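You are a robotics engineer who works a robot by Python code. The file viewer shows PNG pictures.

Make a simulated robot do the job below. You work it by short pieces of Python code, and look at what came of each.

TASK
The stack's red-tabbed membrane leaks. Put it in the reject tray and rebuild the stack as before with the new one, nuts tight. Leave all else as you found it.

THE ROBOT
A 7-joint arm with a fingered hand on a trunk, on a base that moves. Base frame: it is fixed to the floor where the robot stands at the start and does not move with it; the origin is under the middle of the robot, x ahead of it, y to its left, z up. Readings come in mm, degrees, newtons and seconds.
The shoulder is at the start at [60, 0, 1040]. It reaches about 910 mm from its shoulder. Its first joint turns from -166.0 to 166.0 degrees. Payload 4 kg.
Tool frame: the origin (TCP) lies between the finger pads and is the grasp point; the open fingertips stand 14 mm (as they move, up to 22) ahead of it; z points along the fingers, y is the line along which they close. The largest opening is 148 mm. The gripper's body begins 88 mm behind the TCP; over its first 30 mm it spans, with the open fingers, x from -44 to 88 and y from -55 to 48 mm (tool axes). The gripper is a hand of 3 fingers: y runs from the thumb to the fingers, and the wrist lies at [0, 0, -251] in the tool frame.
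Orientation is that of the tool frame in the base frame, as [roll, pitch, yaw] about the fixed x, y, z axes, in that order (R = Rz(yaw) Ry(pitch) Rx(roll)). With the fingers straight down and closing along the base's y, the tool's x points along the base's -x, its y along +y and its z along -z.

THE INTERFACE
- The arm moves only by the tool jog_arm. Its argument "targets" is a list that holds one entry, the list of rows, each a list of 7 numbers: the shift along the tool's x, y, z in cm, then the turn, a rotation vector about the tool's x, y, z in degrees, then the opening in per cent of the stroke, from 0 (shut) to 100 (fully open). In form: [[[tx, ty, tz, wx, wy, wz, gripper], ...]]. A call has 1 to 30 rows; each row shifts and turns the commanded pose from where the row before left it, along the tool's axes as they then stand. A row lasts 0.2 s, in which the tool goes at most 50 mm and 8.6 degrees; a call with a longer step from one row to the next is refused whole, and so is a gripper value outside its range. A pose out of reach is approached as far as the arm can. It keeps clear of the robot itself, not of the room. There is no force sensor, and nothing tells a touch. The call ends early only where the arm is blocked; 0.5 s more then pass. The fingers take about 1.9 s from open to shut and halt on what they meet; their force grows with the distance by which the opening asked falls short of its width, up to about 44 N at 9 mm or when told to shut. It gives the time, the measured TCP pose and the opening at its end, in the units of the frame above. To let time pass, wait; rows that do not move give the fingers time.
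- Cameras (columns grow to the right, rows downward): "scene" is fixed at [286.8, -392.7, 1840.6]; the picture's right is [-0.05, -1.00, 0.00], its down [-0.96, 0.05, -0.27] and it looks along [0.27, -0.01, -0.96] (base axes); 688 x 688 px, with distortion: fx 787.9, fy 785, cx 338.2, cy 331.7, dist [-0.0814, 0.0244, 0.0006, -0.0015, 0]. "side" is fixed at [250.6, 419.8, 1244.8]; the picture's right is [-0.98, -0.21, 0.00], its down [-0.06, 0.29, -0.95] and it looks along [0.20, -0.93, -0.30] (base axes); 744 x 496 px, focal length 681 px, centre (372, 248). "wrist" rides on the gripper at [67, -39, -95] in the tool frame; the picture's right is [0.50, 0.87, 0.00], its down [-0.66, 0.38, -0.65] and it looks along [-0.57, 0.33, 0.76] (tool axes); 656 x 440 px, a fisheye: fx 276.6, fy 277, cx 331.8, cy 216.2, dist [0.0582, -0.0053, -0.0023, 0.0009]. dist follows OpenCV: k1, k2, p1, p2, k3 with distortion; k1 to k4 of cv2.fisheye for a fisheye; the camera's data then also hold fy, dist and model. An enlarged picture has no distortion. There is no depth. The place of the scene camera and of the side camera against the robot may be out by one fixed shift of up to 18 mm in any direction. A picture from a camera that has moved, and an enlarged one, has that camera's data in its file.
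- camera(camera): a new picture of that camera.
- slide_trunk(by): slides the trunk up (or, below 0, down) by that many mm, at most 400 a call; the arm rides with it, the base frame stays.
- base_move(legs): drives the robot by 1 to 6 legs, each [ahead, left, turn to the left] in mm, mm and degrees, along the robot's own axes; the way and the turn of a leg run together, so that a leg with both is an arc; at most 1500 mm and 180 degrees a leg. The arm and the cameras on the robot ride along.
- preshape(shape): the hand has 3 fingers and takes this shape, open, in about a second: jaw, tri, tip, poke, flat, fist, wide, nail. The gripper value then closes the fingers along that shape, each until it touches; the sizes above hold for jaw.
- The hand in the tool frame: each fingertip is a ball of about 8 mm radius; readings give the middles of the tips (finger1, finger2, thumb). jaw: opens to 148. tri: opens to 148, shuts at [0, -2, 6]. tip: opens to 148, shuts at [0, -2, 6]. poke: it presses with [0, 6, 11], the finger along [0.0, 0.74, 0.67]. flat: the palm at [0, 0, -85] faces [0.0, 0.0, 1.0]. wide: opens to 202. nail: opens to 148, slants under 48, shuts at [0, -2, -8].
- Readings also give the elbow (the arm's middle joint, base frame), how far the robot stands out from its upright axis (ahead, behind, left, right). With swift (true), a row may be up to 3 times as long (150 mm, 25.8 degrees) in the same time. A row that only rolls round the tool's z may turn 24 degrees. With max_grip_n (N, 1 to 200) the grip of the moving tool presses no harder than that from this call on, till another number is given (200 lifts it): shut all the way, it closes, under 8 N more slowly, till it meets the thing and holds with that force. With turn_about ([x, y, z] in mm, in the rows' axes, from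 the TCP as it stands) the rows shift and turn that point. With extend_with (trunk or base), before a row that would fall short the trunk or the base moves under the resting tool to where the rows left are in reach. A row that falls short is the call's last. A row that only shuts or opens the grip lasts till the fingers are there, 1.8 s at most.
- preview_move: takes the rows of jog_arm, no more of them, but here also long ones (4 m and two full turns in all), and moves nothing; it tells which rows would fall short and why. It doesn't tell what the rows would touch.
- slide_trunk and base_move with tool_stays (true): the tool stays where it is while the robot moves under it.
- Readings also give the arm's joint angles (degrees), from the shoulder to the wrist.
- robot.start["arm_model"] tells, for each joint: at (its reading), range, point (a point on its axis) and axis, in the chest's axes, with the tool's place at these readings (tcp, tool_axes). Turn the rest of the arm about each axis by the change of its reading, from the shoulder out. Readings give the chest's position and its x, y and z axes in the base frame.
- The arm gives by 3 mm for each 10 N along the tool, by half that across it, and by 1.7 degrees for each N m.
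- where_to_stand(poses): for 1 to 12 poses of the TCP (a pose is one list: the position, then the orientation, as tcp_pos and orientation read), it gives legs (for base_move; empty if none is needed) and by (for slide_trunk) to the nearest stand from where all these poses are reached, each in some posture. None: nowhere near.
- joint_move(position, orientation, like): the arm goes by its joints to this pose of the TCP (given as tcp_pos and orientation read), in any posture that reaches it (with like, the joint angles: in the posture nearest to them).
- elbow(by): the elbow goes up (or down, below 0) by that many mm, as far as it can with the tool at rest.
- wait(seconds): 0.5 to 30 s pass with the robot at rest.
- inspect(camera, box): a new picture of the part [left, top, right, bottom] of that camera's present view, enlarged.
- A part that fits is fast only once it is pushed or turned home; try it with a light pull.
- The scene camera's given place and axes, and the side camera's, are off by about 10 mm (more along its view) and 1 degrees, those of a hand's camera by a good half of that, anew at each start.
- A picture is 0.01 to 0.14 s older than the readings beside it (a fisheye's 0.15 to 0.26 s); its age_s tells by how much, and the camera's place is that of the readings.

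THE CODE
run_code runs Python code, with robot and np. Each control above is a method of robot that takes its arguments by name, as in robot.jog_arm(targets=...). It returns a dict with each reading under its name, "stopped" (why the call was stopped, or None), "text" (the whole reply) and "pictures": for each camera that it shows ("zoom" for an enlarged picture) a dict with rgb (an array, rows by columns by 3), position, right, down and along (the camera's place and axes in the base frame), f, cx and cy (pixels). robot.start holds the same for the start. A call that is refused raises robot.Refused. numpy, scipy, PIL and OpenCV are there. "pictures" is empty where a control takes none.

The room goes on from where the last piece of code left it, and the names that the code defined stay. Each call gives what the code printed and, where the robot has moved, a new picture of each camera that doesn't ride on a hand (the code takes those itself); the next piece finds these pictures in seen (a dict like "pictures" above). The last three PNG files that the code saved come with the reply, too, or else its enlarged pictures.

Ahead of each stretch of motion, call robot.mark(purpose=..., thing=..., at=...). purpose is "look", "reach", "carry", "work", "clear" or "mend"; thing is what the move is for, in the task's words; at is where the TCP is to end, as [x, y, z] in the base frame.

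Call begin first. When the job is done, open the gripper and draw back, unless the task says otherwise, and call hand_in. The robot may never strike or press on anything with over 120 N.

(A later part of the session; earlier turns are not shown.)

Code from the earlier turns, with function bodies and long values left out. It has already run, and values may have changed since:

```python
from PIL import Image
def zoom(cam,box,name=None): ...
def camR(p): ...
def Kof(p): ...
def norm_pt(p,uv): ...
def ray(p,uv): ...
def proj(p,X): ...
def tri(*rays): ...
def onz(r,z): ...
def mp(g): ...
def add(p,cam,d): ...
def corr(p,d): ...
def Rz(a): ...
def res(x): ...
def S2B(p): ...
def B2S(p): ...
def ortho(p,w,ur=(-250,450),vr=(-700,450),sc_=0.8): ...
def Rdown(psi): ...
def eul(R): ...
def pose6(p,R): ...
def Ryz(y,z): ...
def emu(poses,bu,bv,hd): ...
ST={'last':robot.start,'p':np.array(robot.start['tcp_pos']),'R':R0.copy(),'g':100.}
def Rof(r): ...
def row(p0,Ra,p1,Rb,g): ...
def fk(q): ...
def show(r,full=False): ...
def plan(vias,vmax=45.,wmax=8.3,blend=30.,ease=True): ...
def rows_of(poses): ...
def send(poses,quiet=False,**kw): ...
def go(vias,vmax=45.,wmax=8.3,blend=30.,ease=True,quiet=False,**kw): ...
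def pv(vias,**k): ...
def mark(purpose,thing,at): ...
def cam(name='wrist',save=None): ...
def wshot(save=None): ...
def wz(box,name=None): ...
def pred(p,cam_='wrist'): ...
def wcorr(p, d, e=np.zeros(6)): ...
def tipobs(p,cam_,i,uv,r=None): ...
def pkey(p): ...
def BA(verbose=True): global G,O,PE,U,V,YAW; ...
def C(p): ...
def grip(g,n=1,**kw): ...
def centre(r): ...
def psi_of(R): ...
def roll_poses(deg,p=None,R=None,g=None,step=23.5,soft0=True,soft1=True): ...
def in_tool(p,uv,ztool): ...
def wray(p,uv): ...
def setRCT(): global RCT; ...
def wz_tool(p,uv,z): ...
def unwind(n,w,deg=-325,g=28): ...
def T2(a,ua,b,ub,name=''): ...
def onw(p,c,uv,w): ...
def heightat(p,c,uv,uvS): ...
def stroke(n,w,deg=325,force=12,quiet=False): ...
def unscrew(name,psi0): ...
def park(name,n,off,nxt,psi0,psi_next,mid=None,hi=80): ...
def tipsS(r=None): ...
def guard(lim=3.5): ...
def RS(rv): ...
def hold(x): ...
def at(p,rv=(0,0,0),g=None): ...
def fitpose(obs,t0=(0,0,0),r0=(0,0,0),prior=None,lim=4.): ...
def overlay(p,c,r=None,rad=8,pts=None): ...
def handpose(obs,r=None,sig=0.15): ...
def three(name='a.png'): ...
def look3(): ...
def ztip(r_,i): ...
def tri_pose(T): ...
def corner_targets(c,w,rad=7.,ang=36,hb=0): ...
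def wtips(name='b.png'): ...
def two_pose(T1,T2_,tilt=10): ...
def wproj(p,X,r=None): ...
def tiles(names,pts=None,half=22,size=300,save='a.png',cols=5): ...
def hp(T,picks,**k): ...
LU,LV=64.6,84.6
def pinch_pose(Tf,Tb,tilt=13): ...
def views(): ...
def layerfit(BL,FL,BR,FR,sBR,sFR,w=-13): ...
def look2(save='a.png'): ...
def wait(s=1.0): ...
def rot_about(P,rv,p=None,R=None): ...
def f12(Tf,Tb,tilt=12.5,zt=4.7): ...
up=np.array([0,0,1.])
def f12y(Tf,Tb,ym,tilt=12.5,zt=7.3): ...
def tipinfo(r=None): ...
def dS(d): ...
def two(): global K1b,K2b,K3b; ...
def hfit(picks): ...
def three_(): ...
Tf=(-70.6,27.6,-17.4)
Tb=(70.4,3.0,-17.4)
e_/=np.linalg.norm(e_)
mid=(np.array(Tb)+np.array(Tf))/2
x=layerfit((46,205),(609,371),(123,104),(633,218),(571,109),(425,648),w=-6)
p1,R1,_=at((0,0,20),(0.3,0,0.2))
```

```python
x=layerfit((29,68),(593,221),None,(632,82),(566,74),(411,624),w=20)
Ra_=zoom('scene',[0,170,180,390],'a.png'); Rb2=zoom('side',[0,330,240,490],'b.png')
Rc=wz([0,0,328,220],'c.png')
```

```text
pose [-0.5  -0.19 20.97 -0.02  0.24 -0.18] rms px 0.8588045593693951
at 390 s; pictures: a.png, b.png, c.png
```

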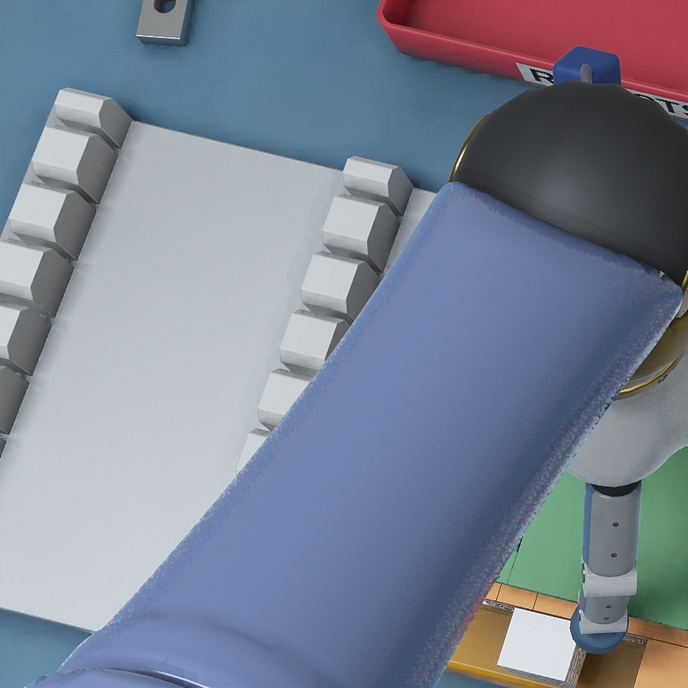

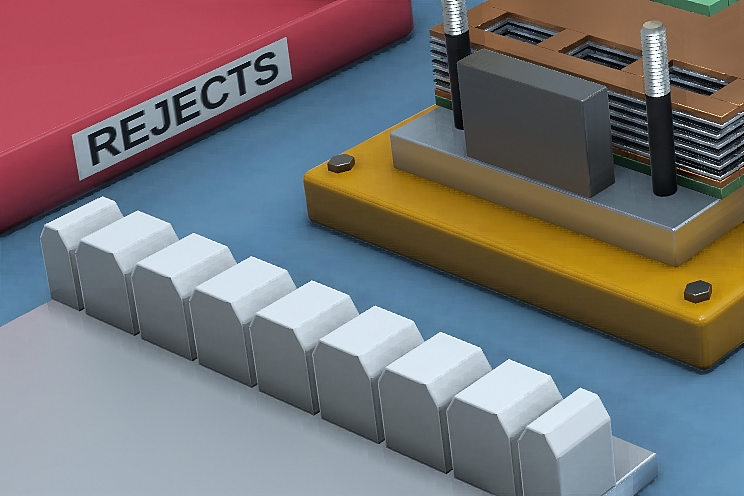

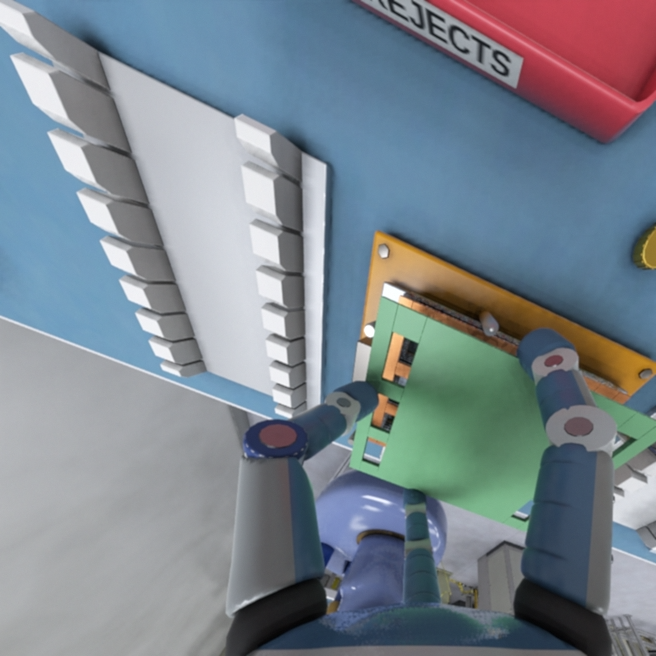

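```python
T2(Ra_,(349,157),Rb2,(44,226),'back tooth LB'); T2(Ra_,(392,166),Rb2,(101,197),'back tooth RB')
T2(Ra_,(331,197),Rb2,(82,241),'2nd LB'); T2(Ra_,(375,207),Rb2,(138,210),'2nd RB')
for uv in [(44,226),(101,197),(59,231),(82,241),(112,252),(138,264),(450,397),(500,414),(527,425),(546,432),(581,388),(600,395)]: print(uv,onw(Rb2,'side',uv,-44))
for uv in [(60,89),(102,98),(42,127),(86,137)]: print(uv,onw(Ra_,'scene',uv,-44))
```

```text
back tooth LB [720.99 -79.71 895.52] S [107.29 204.01 -45.69] [0.25 0.25]
back tooth RB [715.33 -98.34 896.09] S [107.38 184.54 -45.11] [0.57 0.57]
2nd LB [702.41 -73.19 896.57] S [ 87.62 204.76 -44.64] [0.5 0.5]
2nd RB [696.68 -92.   897.33] S [ 87.69 185.11 -43.87] [0.39 0.39]
(44, 226) [104.08 205.61 -44.  ]
(101, 197) [104.67 185.61 -44.  ]
(59, 231) [ 97.33 205.15 -44.  ]
(82, 241) [ 85.87 205.31 -44.  ]
(112, 252) [ 72.24 204.77 -44.  ]
(138, 264) [ 59.41 205.2  -44.  ]
(450, 397) [-73.12 206.22 -44.  ]
(500, 414) [-90.55 204.99 -44.  ]
(527, 425) [-100.37  204.92  -44.  ]
(546, 432) [-106.95  204.63  -44.  ]
(581, 388) [-101.02  185.55  -44.  ]
(600, 395) [-107.79  185.36  -44.  ]
(60, 89) [106.53 333.16 -44.  ]
(102, 98) [106.97 314.32 -44.  ]
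(42, 127) [ 88.13 334.29 -44.  ]
(86, 137) [ 88.37 314.55 -44.  ]
at 390 s; pictures: none, as the robot has not moved
```

```python
hold(x)
GREEN=np.array([86,260,-40.7])
mark('carry','green insulator plate',at(GREEN)[0])
vi=[at((0,0,36)),at((15,120,36)),at(GREEN+[0,-8,45]),at(GREEN+[0,0,5])]
print(pv(vi))
go(vi,vmax=30,blend=40); tipinfo(); print(tipsS())
G1=zoom('scene',[0,150,150,300],'a.png'); G2=zoom('side',[0,320,150,460],'b.png'); G3=cam('wrist'); Image.fromarray(G3['rgb']).resize((1312,880)).save('c.png')
```

```text
every row is in reach
fingertips at the last pose, as now bent (base frame): [[786.0, -37.0, 901.0], [660.0, 23.0, 900.0], [754.0, 51.0, 913.0]]
t 392.9 tcp [736.0, 14.1, 913.2] S [ 93.99 298.08 -28.  ] ori [-169.4, -0.2, -27.1] w 124.4 stopped None
   tips [[69.2, 24.1, 8.1], [-71.5, 26.8, 6.4], [-0.3, -41.2, 6.8]] q [-27.6, 42.6, -0.7, 72.4, 10.3, 58.8, 122.1]
   err S [ 0.7   0.81 -1.52] ang [ 0.    0.02 -0.1 ]
tool [[69.2, 24.1, 8.1], [-71.5, 26.8, 6.4], [-0.3, -41.2, 6.8]] lat 13.7 12.5 rad 72.0 75.3
[[158.35 264.24 -40.16]
 [ 19.25 285.65 -39.47]
 [100.91 339.25 -27.11]]
at 393 s; pictures: scene, side, a.png, b.png, c.png
```

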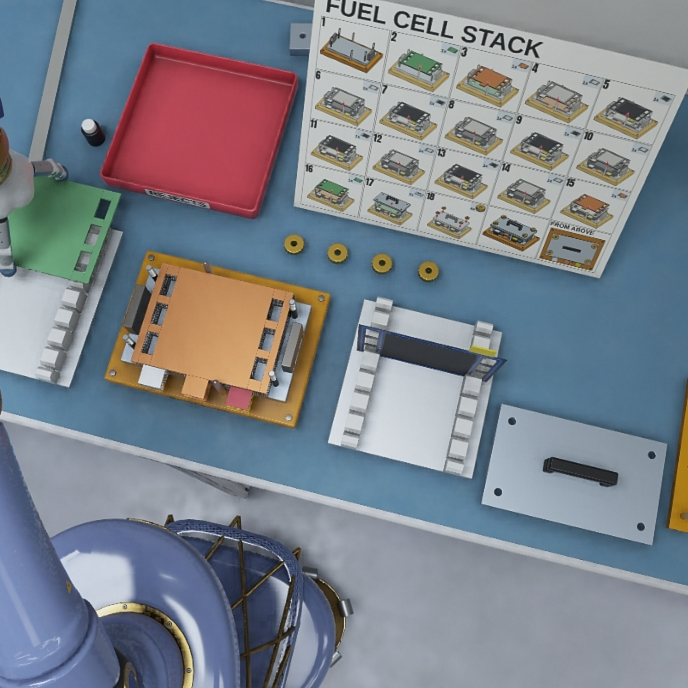

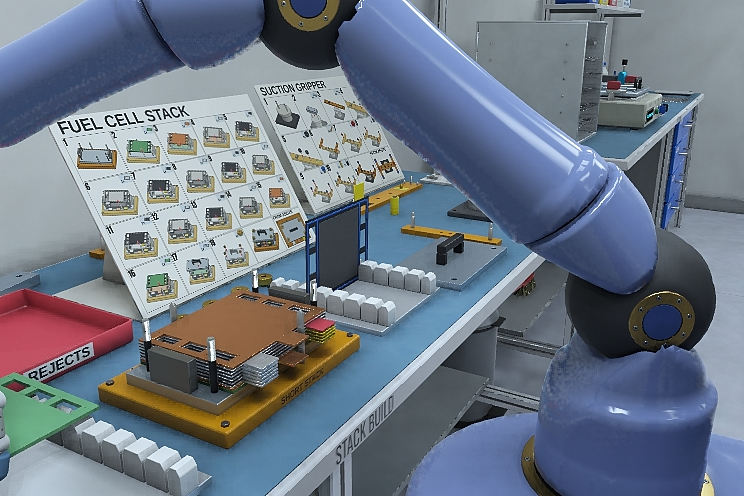

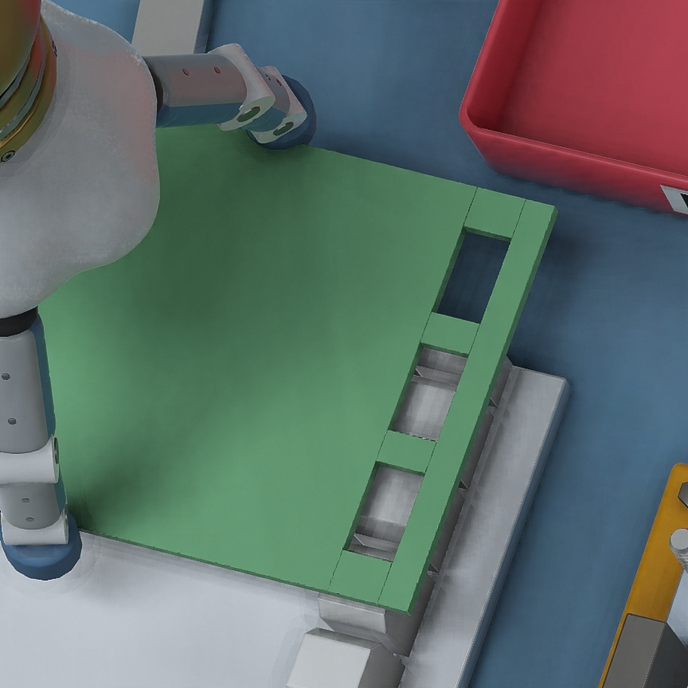

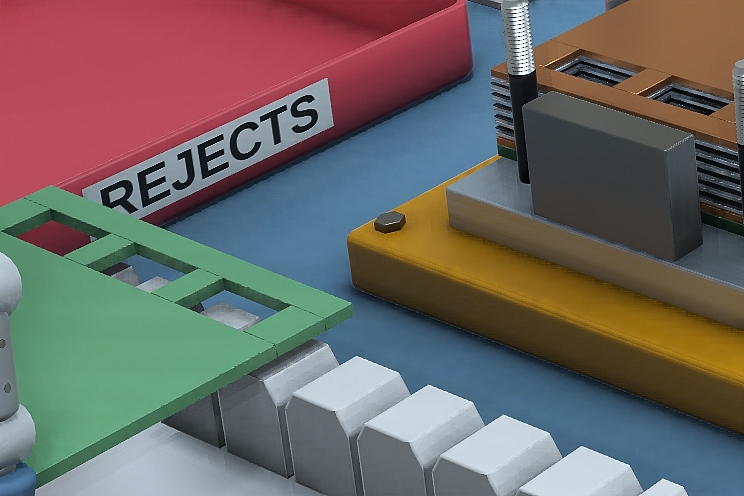

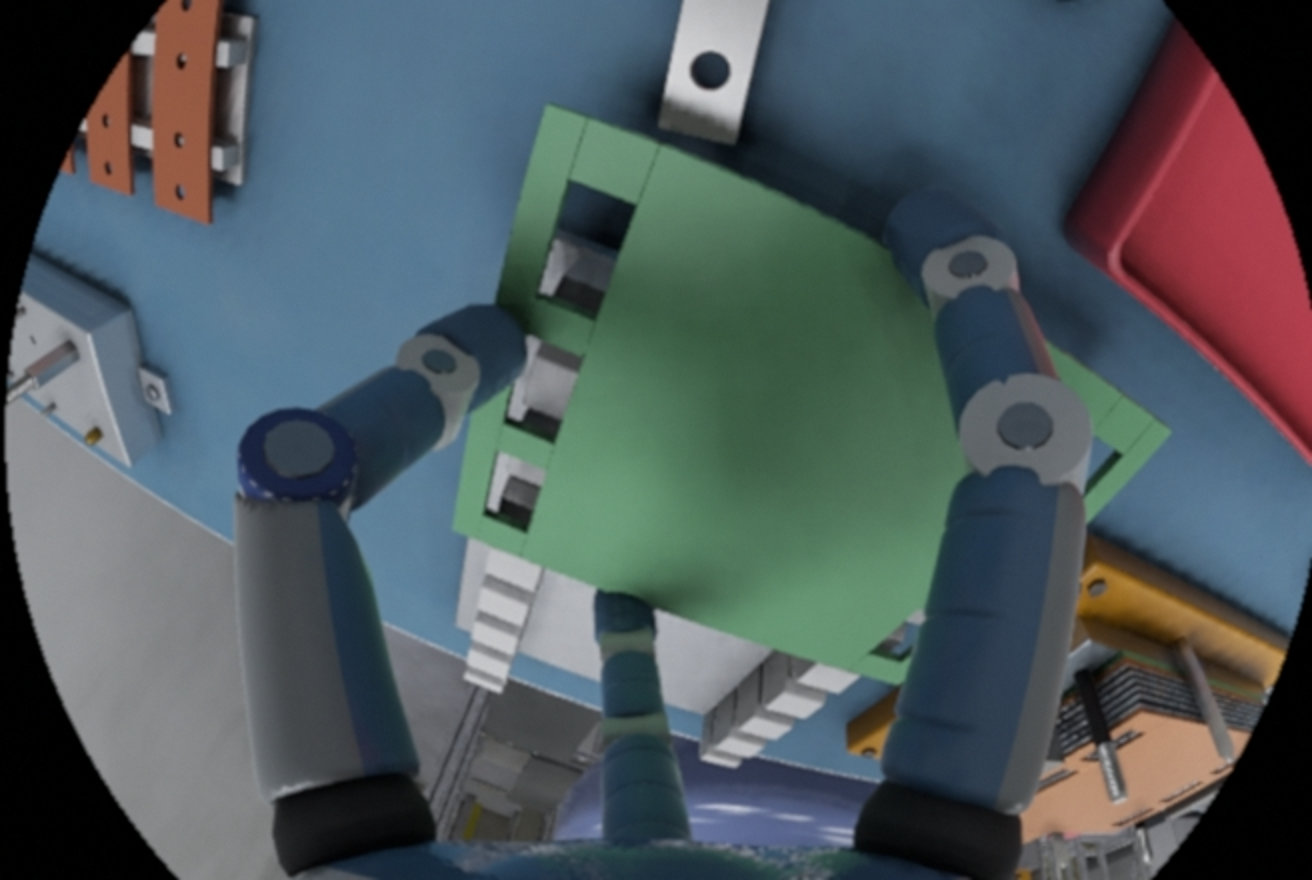

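```python
x=fitpose([(G2,'side',(LU,-LV,0),(52,185)),(G2,'side',(-LU,-LV,0),(353,304)),(G1,'scene',(LU,-LV,0),(557,206)),(G1,'scene',(-LU,-LV,0),(409,611)),
 (G3,'wrist',(LU,LV,0),np.array((548,103))/2-.25),(G3,'wrist',(-LU,LV,0),np.array((452,528))/2-.25),(G3,'wrist',(LU,-LV,0),np.array((1170,431))/2-.25)],t0=(86,260,-36))
```

```text
Traceback (most recent call last):
  File "code123", line 2, in <module>
    x=fitpose([(G2,'side',(LU,-LV,0),(52,185)),(G2,'side',(-LU,-LV,0),(353,304)),(G1,'scene',(LU,-LV,0),(557,206)),(G1,'scene',(-LU,-LV,0),(409,611)),
  File "code55", line 11, in fitpose
    s=least_squares(res,np.r_[t0,r0].astype(float)); rms=np.sqrt(np.mean(s.fun**2)); print('pose',s.x,'rms px',rms)
  File "code55", line 7, in res
    q=wcorr(p,DC['wrist']) if c=='wrist' else corr(p,DC[c])
      ~~~~~^^^^^^^^^^^^^^^
  File "code22", line 14, in wcorr
    Rt=p['Rt']; q=dict(p); Re=Rot.from_rotvec(np.radians(e[3:])).as_matrix()
       ~^^^^^^
KeyError: 'Rt'
at 393 s; pictures: none, as the robot has not moved
```

```python
def wfull(name=None,s=2):
    p=cam('wrist'); p['tcp']=np.array(ST['last']['tcp_pos']); p['Rt']=Rof(ST['last'])
    if name: Image.fromarray(p['rgb']).resize((656*s,440*s),Image.BICUBIC).save(name)
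    return p
h2=lambda a,b: np.array((a,b))/2-.25
G3=wfull()
x=fitpose([(G2,'side',(LU,-LV,0),(52,185)),(G2,'side',(-LU,-LV,0),(353,304)),(G1,'scene',(LU,-LV,0),(557,206)),(G1,'scene',(-LU,-LV,0),(409,611)),
 (G3,'wrist',(LU,LV,0),h2(548,103)),(G3,'wrist',(-LU,LV,0),h2(452,528)),(G3,'wrist',(LU,-LV,0),h2(1170,431))],t0=(86,260,-36))
```

```text
pose [ 87.2  258.64 -37.32   0.85  -0.16  -1.05] rms px 3.1884596465771784
at 393 s; pictures: none, as the robot has not moved
```

```python
def release12(shift=17.5,g=83,n=5):
    nrm=-ST['R'][:,1].copy(); nrm[2]=0; nrm/=np.linalg.norm(nrm); p0=ST['p'].copy()
    fr=[0.1,0.35,0.6,0.85,1.0]
    return send([(p0+nrm*shift*f,ST['R'],g) for f in fr]+[(p0+nrm*shift,ST['R'],g)]*2)
go([(ST['p']+dS((0,0,-3.6)),None,None)],vmax=3)
mark('clear','green insulator plate',ST['p']+dS((3,17,0)))
release12(); tipinfo(); print(tipsS())
G1=zoom('scene',[0,150,150,300],'a.png'); G2=zoom('side',[0,320,150,460],'b.png'); G3=wfull('c.png')
```

```text
t 393.5 tcp [735.6, 14.4, 909.2] S [ 93.52 298.25 -32.  ] ori [-169.4, -0.1, -27.1] w 124.4 stopped None
   tips [[69.2, 24.1, 8.1], [-71.5, 26.8, 6.4], [-0.3, -41.2, 6.8]] q [-27.6, 42.9, -0.7, 72.5, 10.4, 58.5, 122.1]
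   err S [ 0.23  0.97 -1.92] ang [ 0.02  0.12 -0.1 ]
t 395.0 tcp [742.4, 29.6, 909.3] S [ 95.54 314.78 -31.9 ] ori [-169.5, -0.2, -27.1] w 167.6 stopped None
   tips [[78.3, 46.3, 0.6], [-78.7, 45.6, 0.1], [0.6, -92.1, -0.7]] q [-29.2, 44.7, -0.9, 69.3, 10.1, 59.7, 123.9]
   err S [-0.74  0.26 -1.82] ang [-0.1   0.03 -0.1 ]
tool [[78.3, 46.3, 0.6], [-78.7, 45.6, 0.1], [0.6, -92.1, -0.7]] lat -0.9 -0.1 rad 91.0 91.0
[[164.83 256.5  -40.66]
 [ 10.3  284.24 -40.59]
 [111.71 403.75 -14.43]]
at 395 s; pictures: scene, side, a.png, b.png, c.png
```

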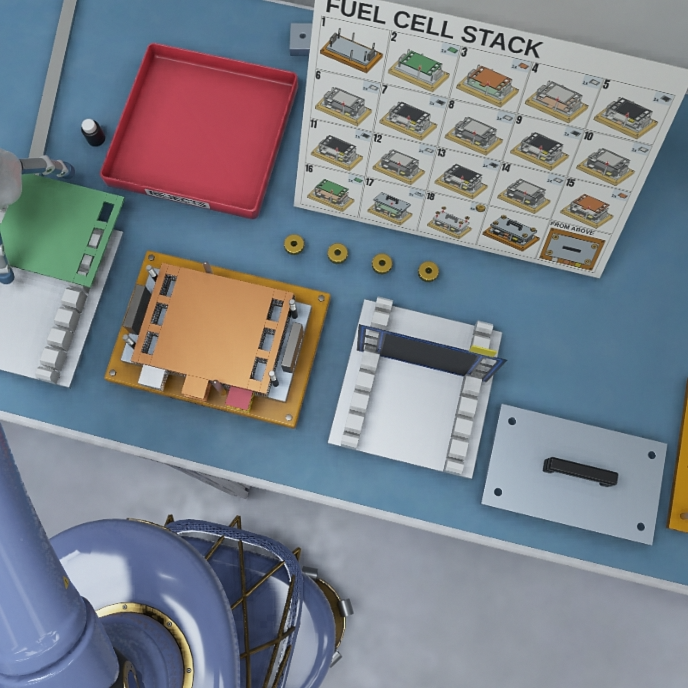

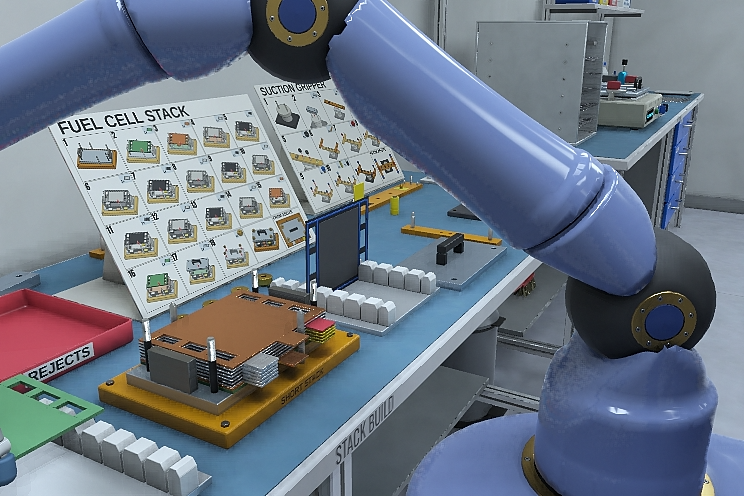

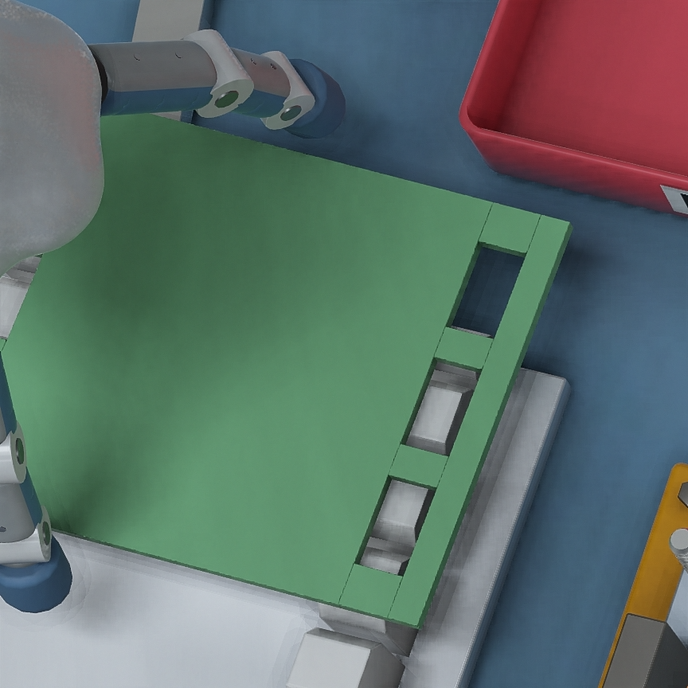

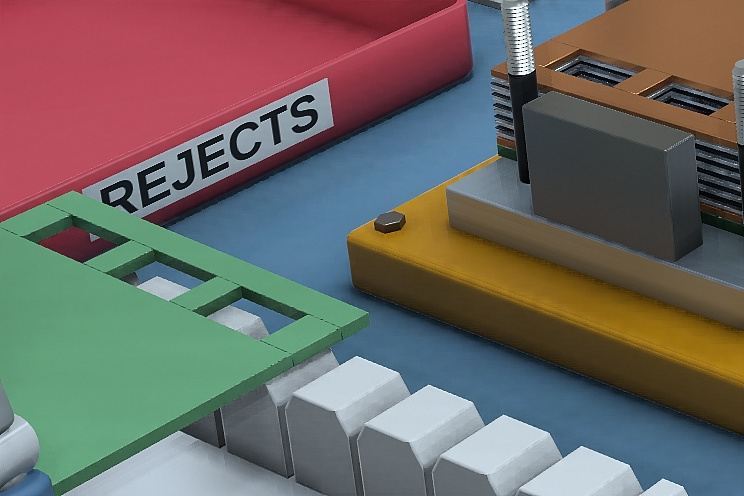

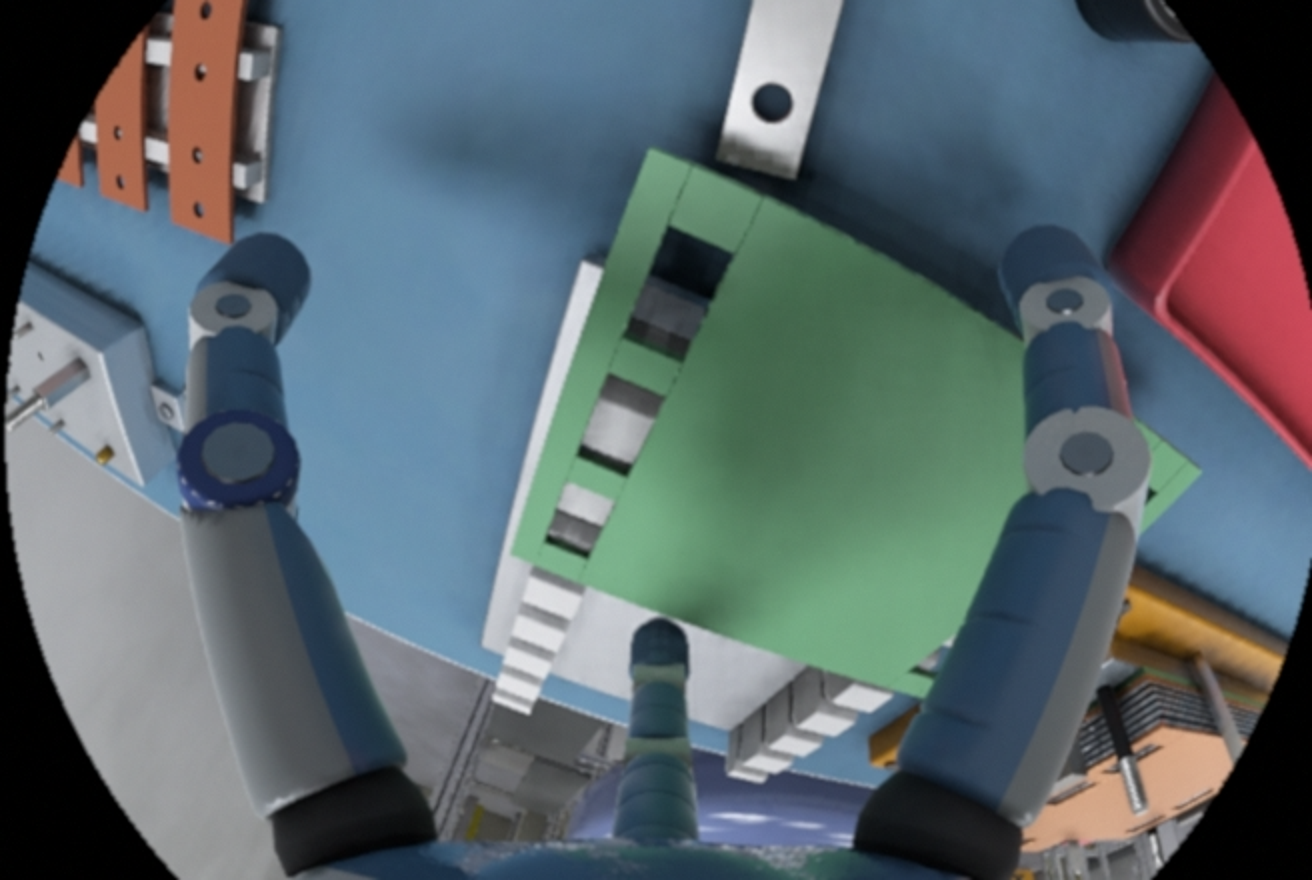

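```python
xg=fitpose([(G2,'side',(LU,-LV,0),(74,190)),(G2,'side',(-LU,-LV,0),(369,313)),(G1,'scene',(LU,-LV,0),(570,222)),(G1,'scene',(-LU,-LV,0),(420,626)),
 (G3,'wrist',(LU,LV,0),h2(650,148)),(G3,'wrist',(-LU,LV,0),h2(511,553)),(G3,'wrist',(LU,-LV,0),h2(1201,470))],t0=(86,256,-41))
A1=zoom('scene',[120,250,310,420],'a.png'); A2=zoom('side',[225,335,305,390],'b.png'); A3=zoom('side',[270,300,350,355],'c.png')
```

```text
pose [ 85.53 254.95 -42.99  -0.75  -0.2   -1.67] rms px 3.482857544870887
at 395 s; pictures: a.png, b.png, c.png
```

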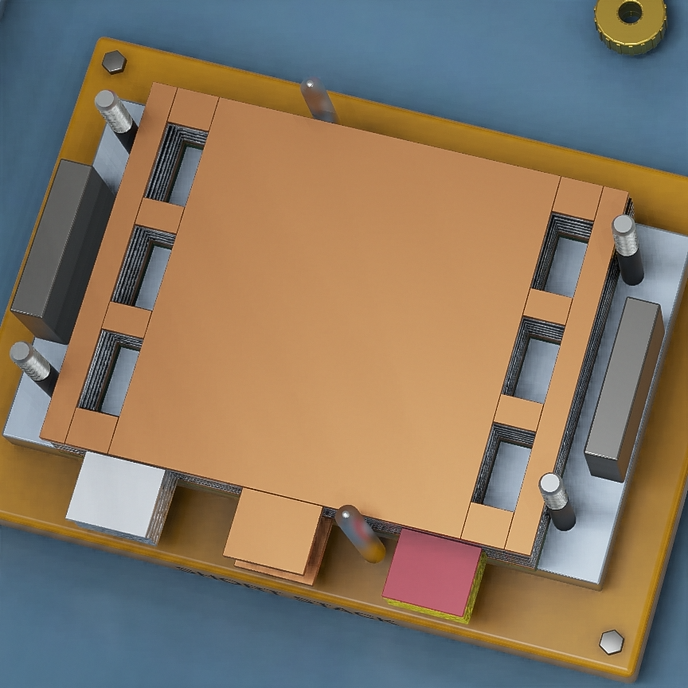

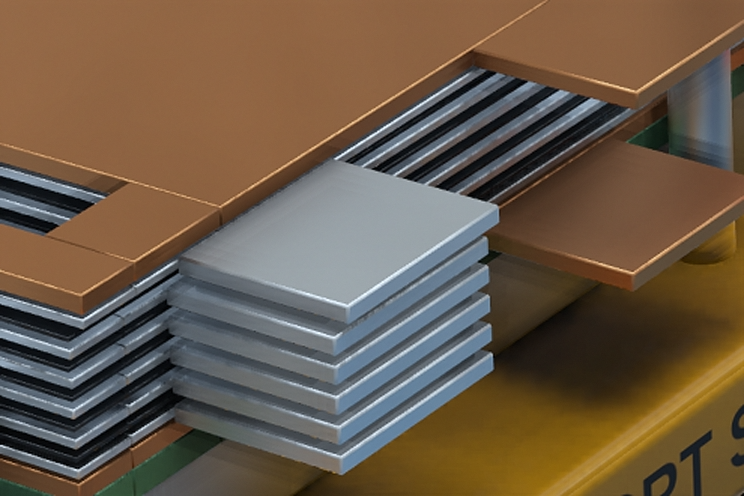

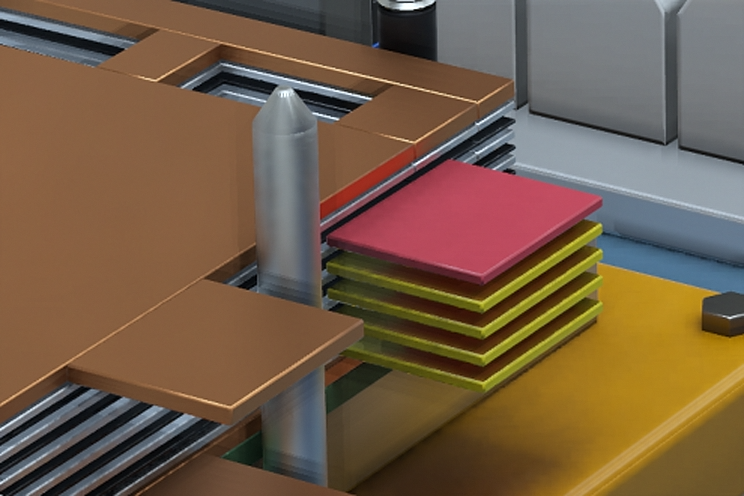

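```python
def flatfit(p,c,uvs,w):
    """corners BL,BR,FR,FL seen in one picture, at a known height"""
    M=np.array([(LU,LV),(LU,-LV),(-LU,-LV),(-LU,LV)]); ok=[i for i in range(4) if uvs[i] is not None]
    P=np.array([onw(p,c,uvs[i],w)[:2] for i in ok]); M=M[ok]
    a=np.arctan2(np.sum(np.cross(M-M.mean(0),P-P.mean(0))),np.sum((M-M.mean(0))*(P-P.mean(0)))); R2=np.array([[np.cos(a),-np.sin(a)],[np.sin(a),np.cos(a)]])
    t=P.mean(0)-R2@M.mean(0); print('flat',t,'yaw',np.degrees(a),'res',(P-t-M@R2.T).round(2).tolist()); return t,np.degrees(a)
import warnings; warnings.filterwarnings('ignore')
flatfit(A1,'scene',[(154,83),(628,193),(531,557),(40,438)],-17.3)
for uv in [(243,488),(323,505),(306,576),(223,557),(86,451),(166,469),(148,539),(66,520),(401,530),(481,547),(464,618),(383,598)]: print(uv,onw(A1,'scene',uv,-17.3 if 200<uv[0]<330 else (-20 if uv[0]<200 else -22)))
pC,RC=f12y((-73.2,27.8,-20.6),(72.0,-1.5,-20.6),42.7,tilt=15,zt=2.6)
print(pC,eul(RC))
BIAS=np.array([-1.7,1.0,-1.5])
mark('reach','copper plate',C(pC)+12*up)
vi=[(ST['p']+30*up,None,None),(C(pC)+dS((20,120,52)),None,None),(C(pC)+50*up,RC,None),(C(pC)+12*up,RC,None)]
go(vi,vmax=40,blend=25); print(tipsS())
T=tiles(['pinF','pinB','sBR','sFL','sBL','boltFL','boltBR'],save='b.png')
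look2()
```

```text
flat [-0.81 -0.42] yaw 0.524140446517438 res [[0.09, -0.14], [-0.03, 0.43], [-0.19, -0.11], [0.13, -0.18]]
(243, 488) [-65.8   12.93 -17.3 ]
(323, 505) [-64.83 -14.4  -17.3 ]
(306, 576) [-88.99 -15.81 -17.3 ]
(223, 557) [-89.6   12.48 -17.3 ]
(86, 451) [-66.1   68.02 -20.  ]
(166, 469) [-65.45  40.32 -20.  ]
(148, 539) [-89.51  38.95 -20.  ]
(66, 520) [-90.05  67.21 -20.  ]
(401, 530) [-65.84 -40.87 -22.  ]
(481, 547) [-64.87 -68.14 -22.  ]
(464, 618) [-89.05 -69.19 -22.  ]
(383, 598) [-89.18 -41.51 -22.  ]
[ 7.43 52.92 -7.04] [-165.00000000000003, 0.0, -28.550947036399716]
t 397.7 tcp [580.6, -195.4, 947.3] S [ 7.24 52.08  6.1 ] ori [-165.5, -0.1, -28.4] w 167.6 stopped None
   tips [[78.3, 46.3, 0.6], [-78.7, 45.6, 0.1], [0.6, -92.1, -0.7]] q [-3.0, 16.4, -4.1, 110.1, 19.7, 52.5, 88.3]
   err S [-1.88  0.16 -0.37] ang [-0.51  0.    0.15]
[[ 75.34  -7.02  -5.94]
 [-78.54  24.17  -5.55]
 [ 25.16 139.25  29.84]]
pinF [149. 148.]
pinB [446. 157.]
sBR [732. 141.]
sFL [1055.  147.]
sBL [1357.  158.]
boltFL [156. 449.]
boltBR [433. 459.]
at 398 s; pictures: scene, side, b.png, a.png
```

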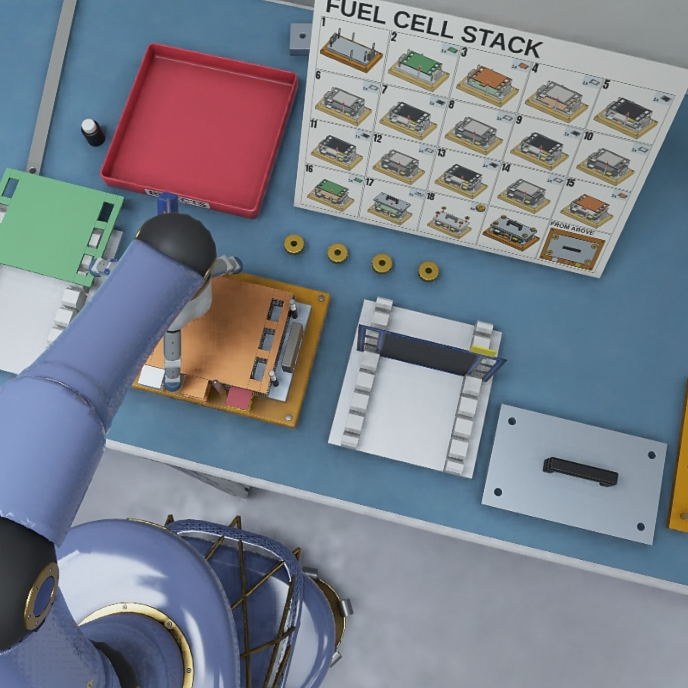

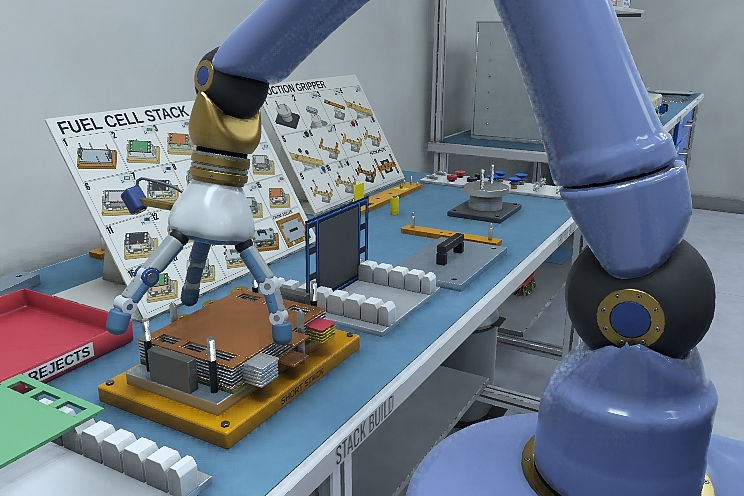

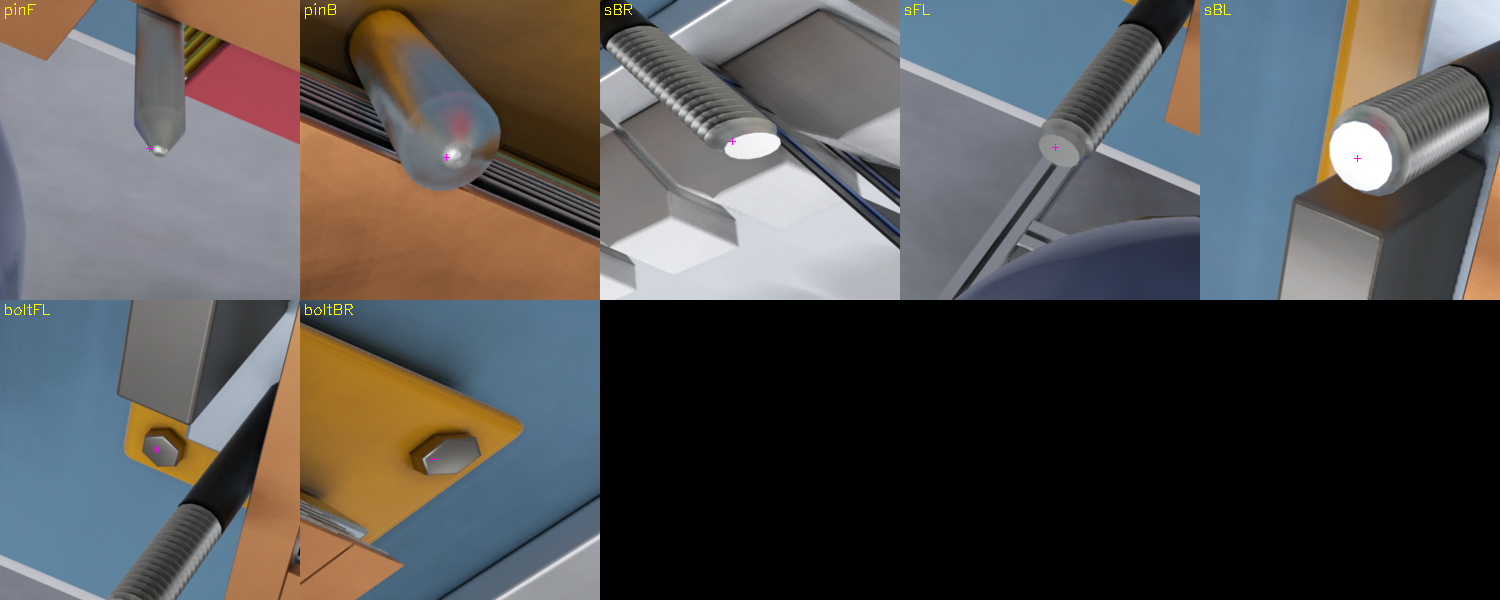

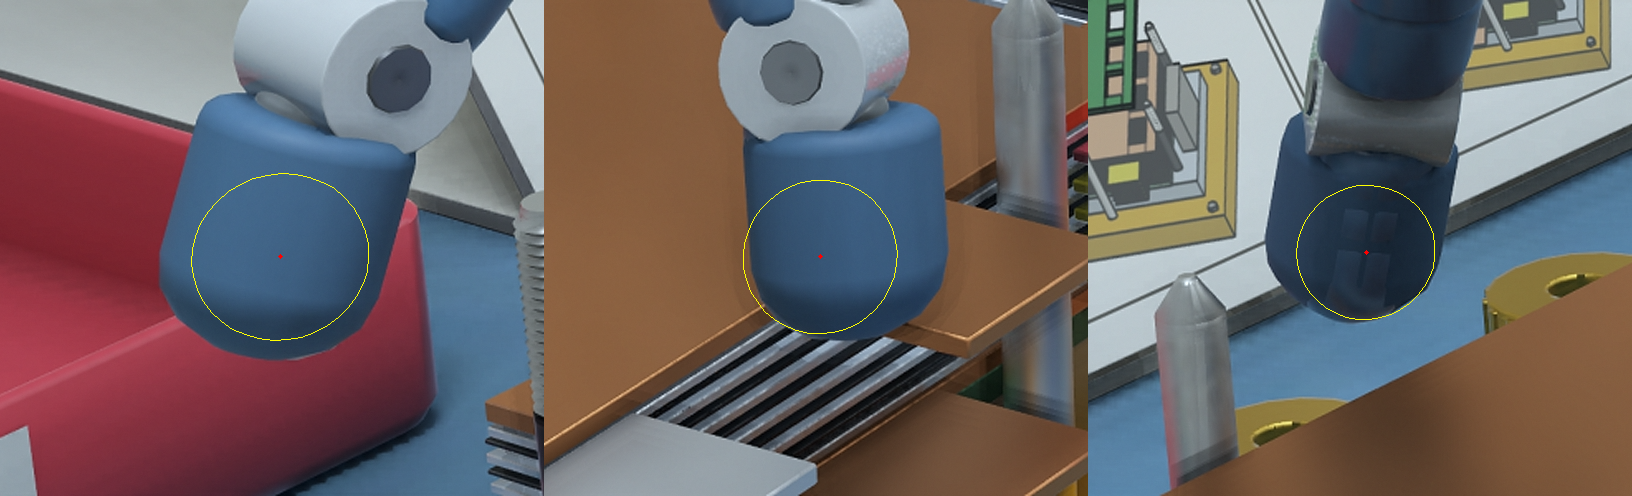

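```python
xh=hfit({'pinF':(160,152),'pinB':(454,156),'sBR':(752,146),'sFL':(1059,151),'sBL':(1360,156),'boltFL':(161,450),'boltBR':(452,455)})
```

```text
hand S [ 6.65 52.72  5.25] rot [ 0.16  0.15 -0.25] minus cmd [-2.47  0.8  -1.22] res px [-2.05  0.67  2.78 -2.14 -0.84 -0.74  0.29 -0.64 -1.02  1.57  0.12  1.25 -1.25  1.44]
[[ 74.45  -6.65  -7.14]
 [-79.28  25.22  -6.25]
 [ 25.02 139.74  29.19]]
at 398 s; pictures: none, as the robot has not moved
```

```python
BIAS=np.array([-2.3,0.6,-1.3])
mark('reach','copper plate',C(pC))
go([(C(pC),RC,None)],vmax=8); guard(4.5)
mark('work','copper plate',C(pC))
grip(20,max_grip_n=10); print(tipsS()); tipinfo()
T=tiles(['pinF','pinB','sBR','sFL','sBL','boltFL','boltBR'],save='d.png')
three_()
```

```text
t 398.6 tcp [581.6, -196.0, 934.3] S [ 8.38 51.8  -6.9 ] ori [-165.5, -0.1, -28.4] w 167.6 stopped None
   tips [[78.3, 46.3, 0.6], [-78.7, 45.6, 0.1], [0.6, -92.1, -0.7]] q [-2.8, 17.6, -4.0, 110.9, 20.3, 50.6, 87.4]
   err S [-1.35 -0.52 -1.17] ang [-0.51  0.    0.15]
t 403.8 tcp [581.4, -197.6, 933.5] S [ 8.66 50.22 -7.7 ] ori [-165.5, -0.3, -28.3] w 136.6 stopped None
   tips [[71.1, 37.1, 6.5], [-73.2, 40.6, 5.2], [-0.5, -58.0, 8.3]] q [-2.8, 17.5, -4.0, 110.9, 20.1, 50.5, 87.4]
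   err S [-1.07 -2.11 -1.97] ang [-0.55 -0.2   0.25]
[[ 71.86   2.8  -22.91]
 [-70.44  27.08 -23.29]
 [ 19.4  107.45  -1.22]]
tool [[71.1, 37.1, 6.5], [-73.2, 40.6, 5.2], [-0.5, -58.0, 8.3]] lat 3.4 1.4 rad 80.1 83.7
pinF [148. 147.]
pinB [445. 155.]
sBR [732. 140.]
sFL [1057.  149.]
sBL [1359.  158.]
boltFL [156. 448.]
boltBR [434. 458.]
at 407 s; pictures: scene, side, c.png, a.png, b.png
```

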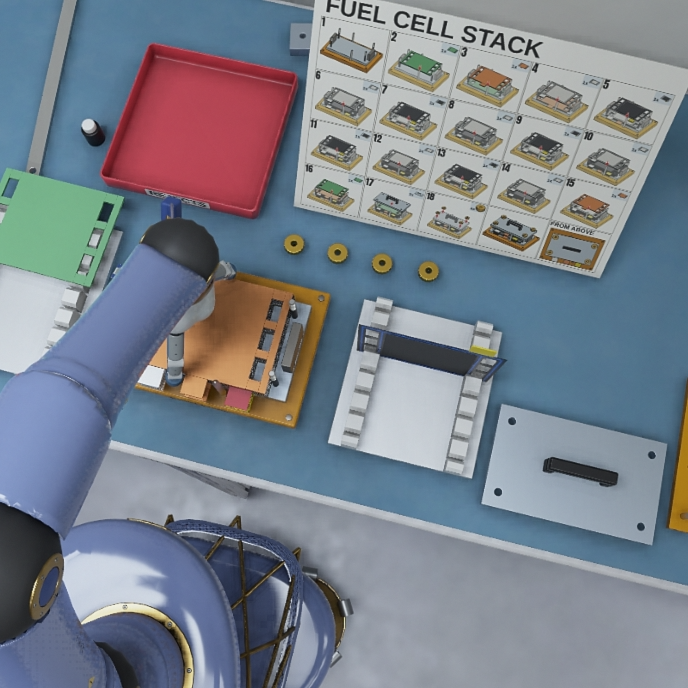

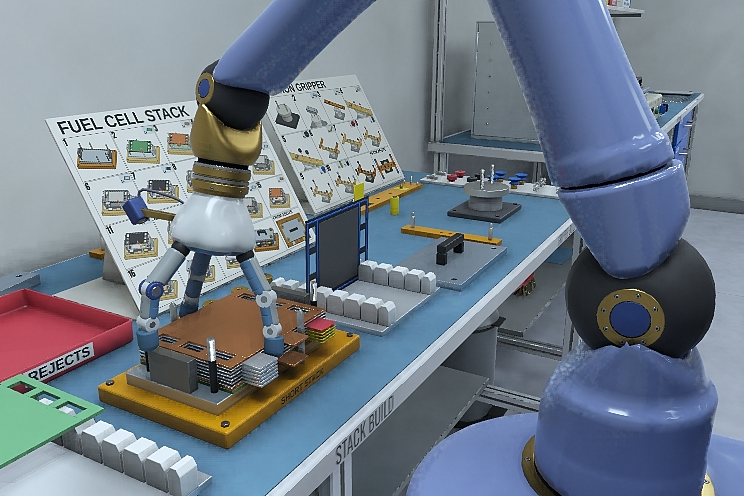

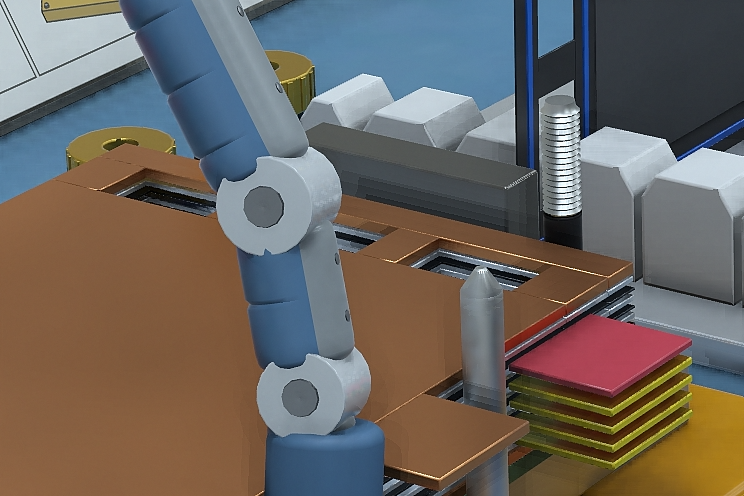

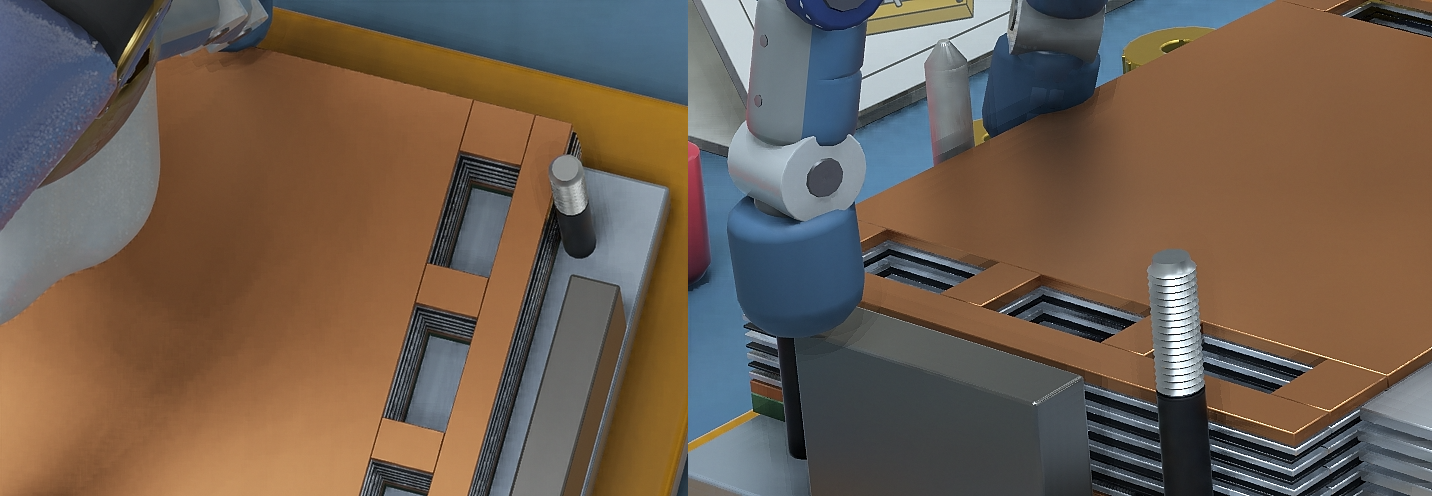

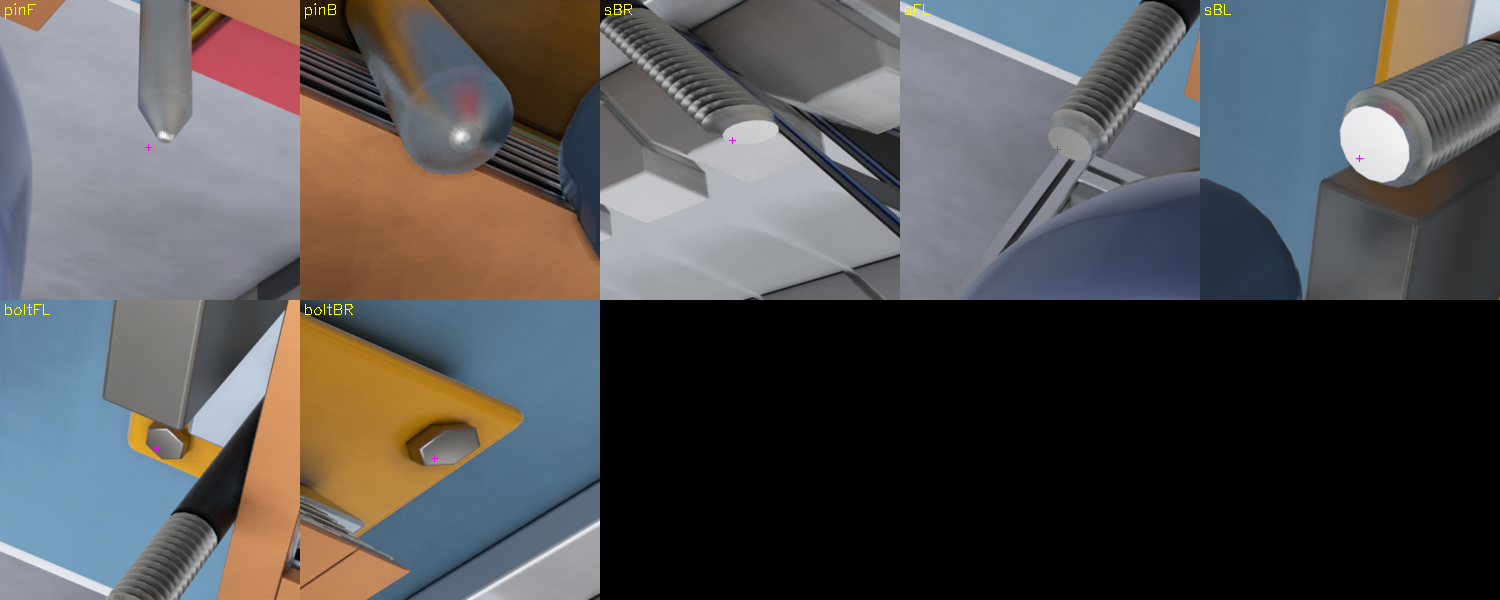

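```python
xh=hfit({'pinF':(165,138),'pinB':(462,137),'sBR':(751,132),'sFL':(1070,145),'sBL':(1374,143),'boltFL':(164,444),'boltBR':(450,446)})
```

```text
hand S [ 7.09 51.17 -7.13] rot [-0.01  0.08 -0.31] minus cmd [-2.64 -1.15 -1.4 ] res px [-1.88  1.82  2.48 -1.93 -1.26 -0.36 -0.17 -1.98 -1.2   1.78  1.47  0.43 -0.83  1.44]
[[ 70.01   3.41 -22.42]
 [-72.15  28.46 -22.61]
 [ 18.15 108.34  -0.67]]
at 407 s; pictures: none, as the robot has not moved
```

```python
BIAS=np.array([-2.1,1.0,-1.5])
Tf=(-70.8,28.0,-22.1);Tb=(70.2,3.4,-22.1)
pa,Ra=f12y(Tf,Tb,31.,tilt=14.6,zt=6.7); pb,Rb_=f12y(Tf,Tb,24.8,tilt=14.2,zt=7.3)
mark('work','copper plate',C(pb))
go([(C(pa),Ra,None)],vmax=4,max_grip_n=15,quiet=True); tipinfo()
go([(C(pb),Rb_,None)],vmax=3,max_grip_n=23); tipinfo(); print(tipsS())
e_=np.array(Tb)-np.array(Tf); e_/=np.linalg.norm(e_); mid=(np.array(Tb)+np.array(Tf))/2
p1,R1=rot_about(mid-BIAS,-2.6*e_)
p1=p1+dS((0.3,0.,8))
mark('carry','copper plate',p1)
go([(p1,R1,None)],vmax=4); tipinfo(); print(tipsS())
two()
```

```text
tool [[70.8, 29.8, 6.6], [-71.8, 33.2, 5.5], [0.2, -51.2, 8.9]] lat 9.6 7.1 rad 76.2 78.8
t 409.5 tcp [574.7, -209.4, 932.3] S [ 5.73 36.96 -8.9 ] ori [-166.3, -0.1, -27.1] w 124.7 stopped None
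   tips [[70.3, 23.2, 8.8], [-72.1, 27.4, 6.4], [0.3, -41.3, 7.7]] q [-1.7, 17.6, -4.5, 111.1, 19.4, 51.1, 85.1]
   err S [ 0.11  0.34 -1.46] ang [-0.51 -0.01 -0.06]
tool [[70.3, 23.2, 8.8], [-72.1, 27.4, 6.4], [0.3, -41.3, 7.7]] lat 15.1 12.3 rad 72.5 76.1
[[ 71.46   4.66 -22.82]
 [-69.6   24.7  -21.74]
 [ 13.28  78.23  -6.6 ]]
t 411.2 tcp [575.7, -208.3, 939.5] S [ 6.36 38.31 -1.7 ] ori [-168.3, 0.0, -26.9] w 123.9 stopped None
   tips [[68.9, 23.9, 8.4], [-70.9, 27.3, 6.5], [0.3, -41.3, 7.7]] q [-3.5, 16.9, -5.1, 110.2, 16.5, 52.2, 88.3]
   err S [ 0.34  1.12 -1.24] ang [ 0.1  -0.02  0.14]
tool [[68.9, 23.9, 8.4], [-70.9, 27.3, 6.5], [0.3, -41.3, 7.7]] lat 13.8 11.8 rad 71.6 75.0
[[ 70.59   5.25 -14.78]
 [-67.82  25.28 -13.6 ]
 [ 13.78  79.66  -0.87]]
at 411 s; pictures: scene, side, a.png, b.png, c.png
```

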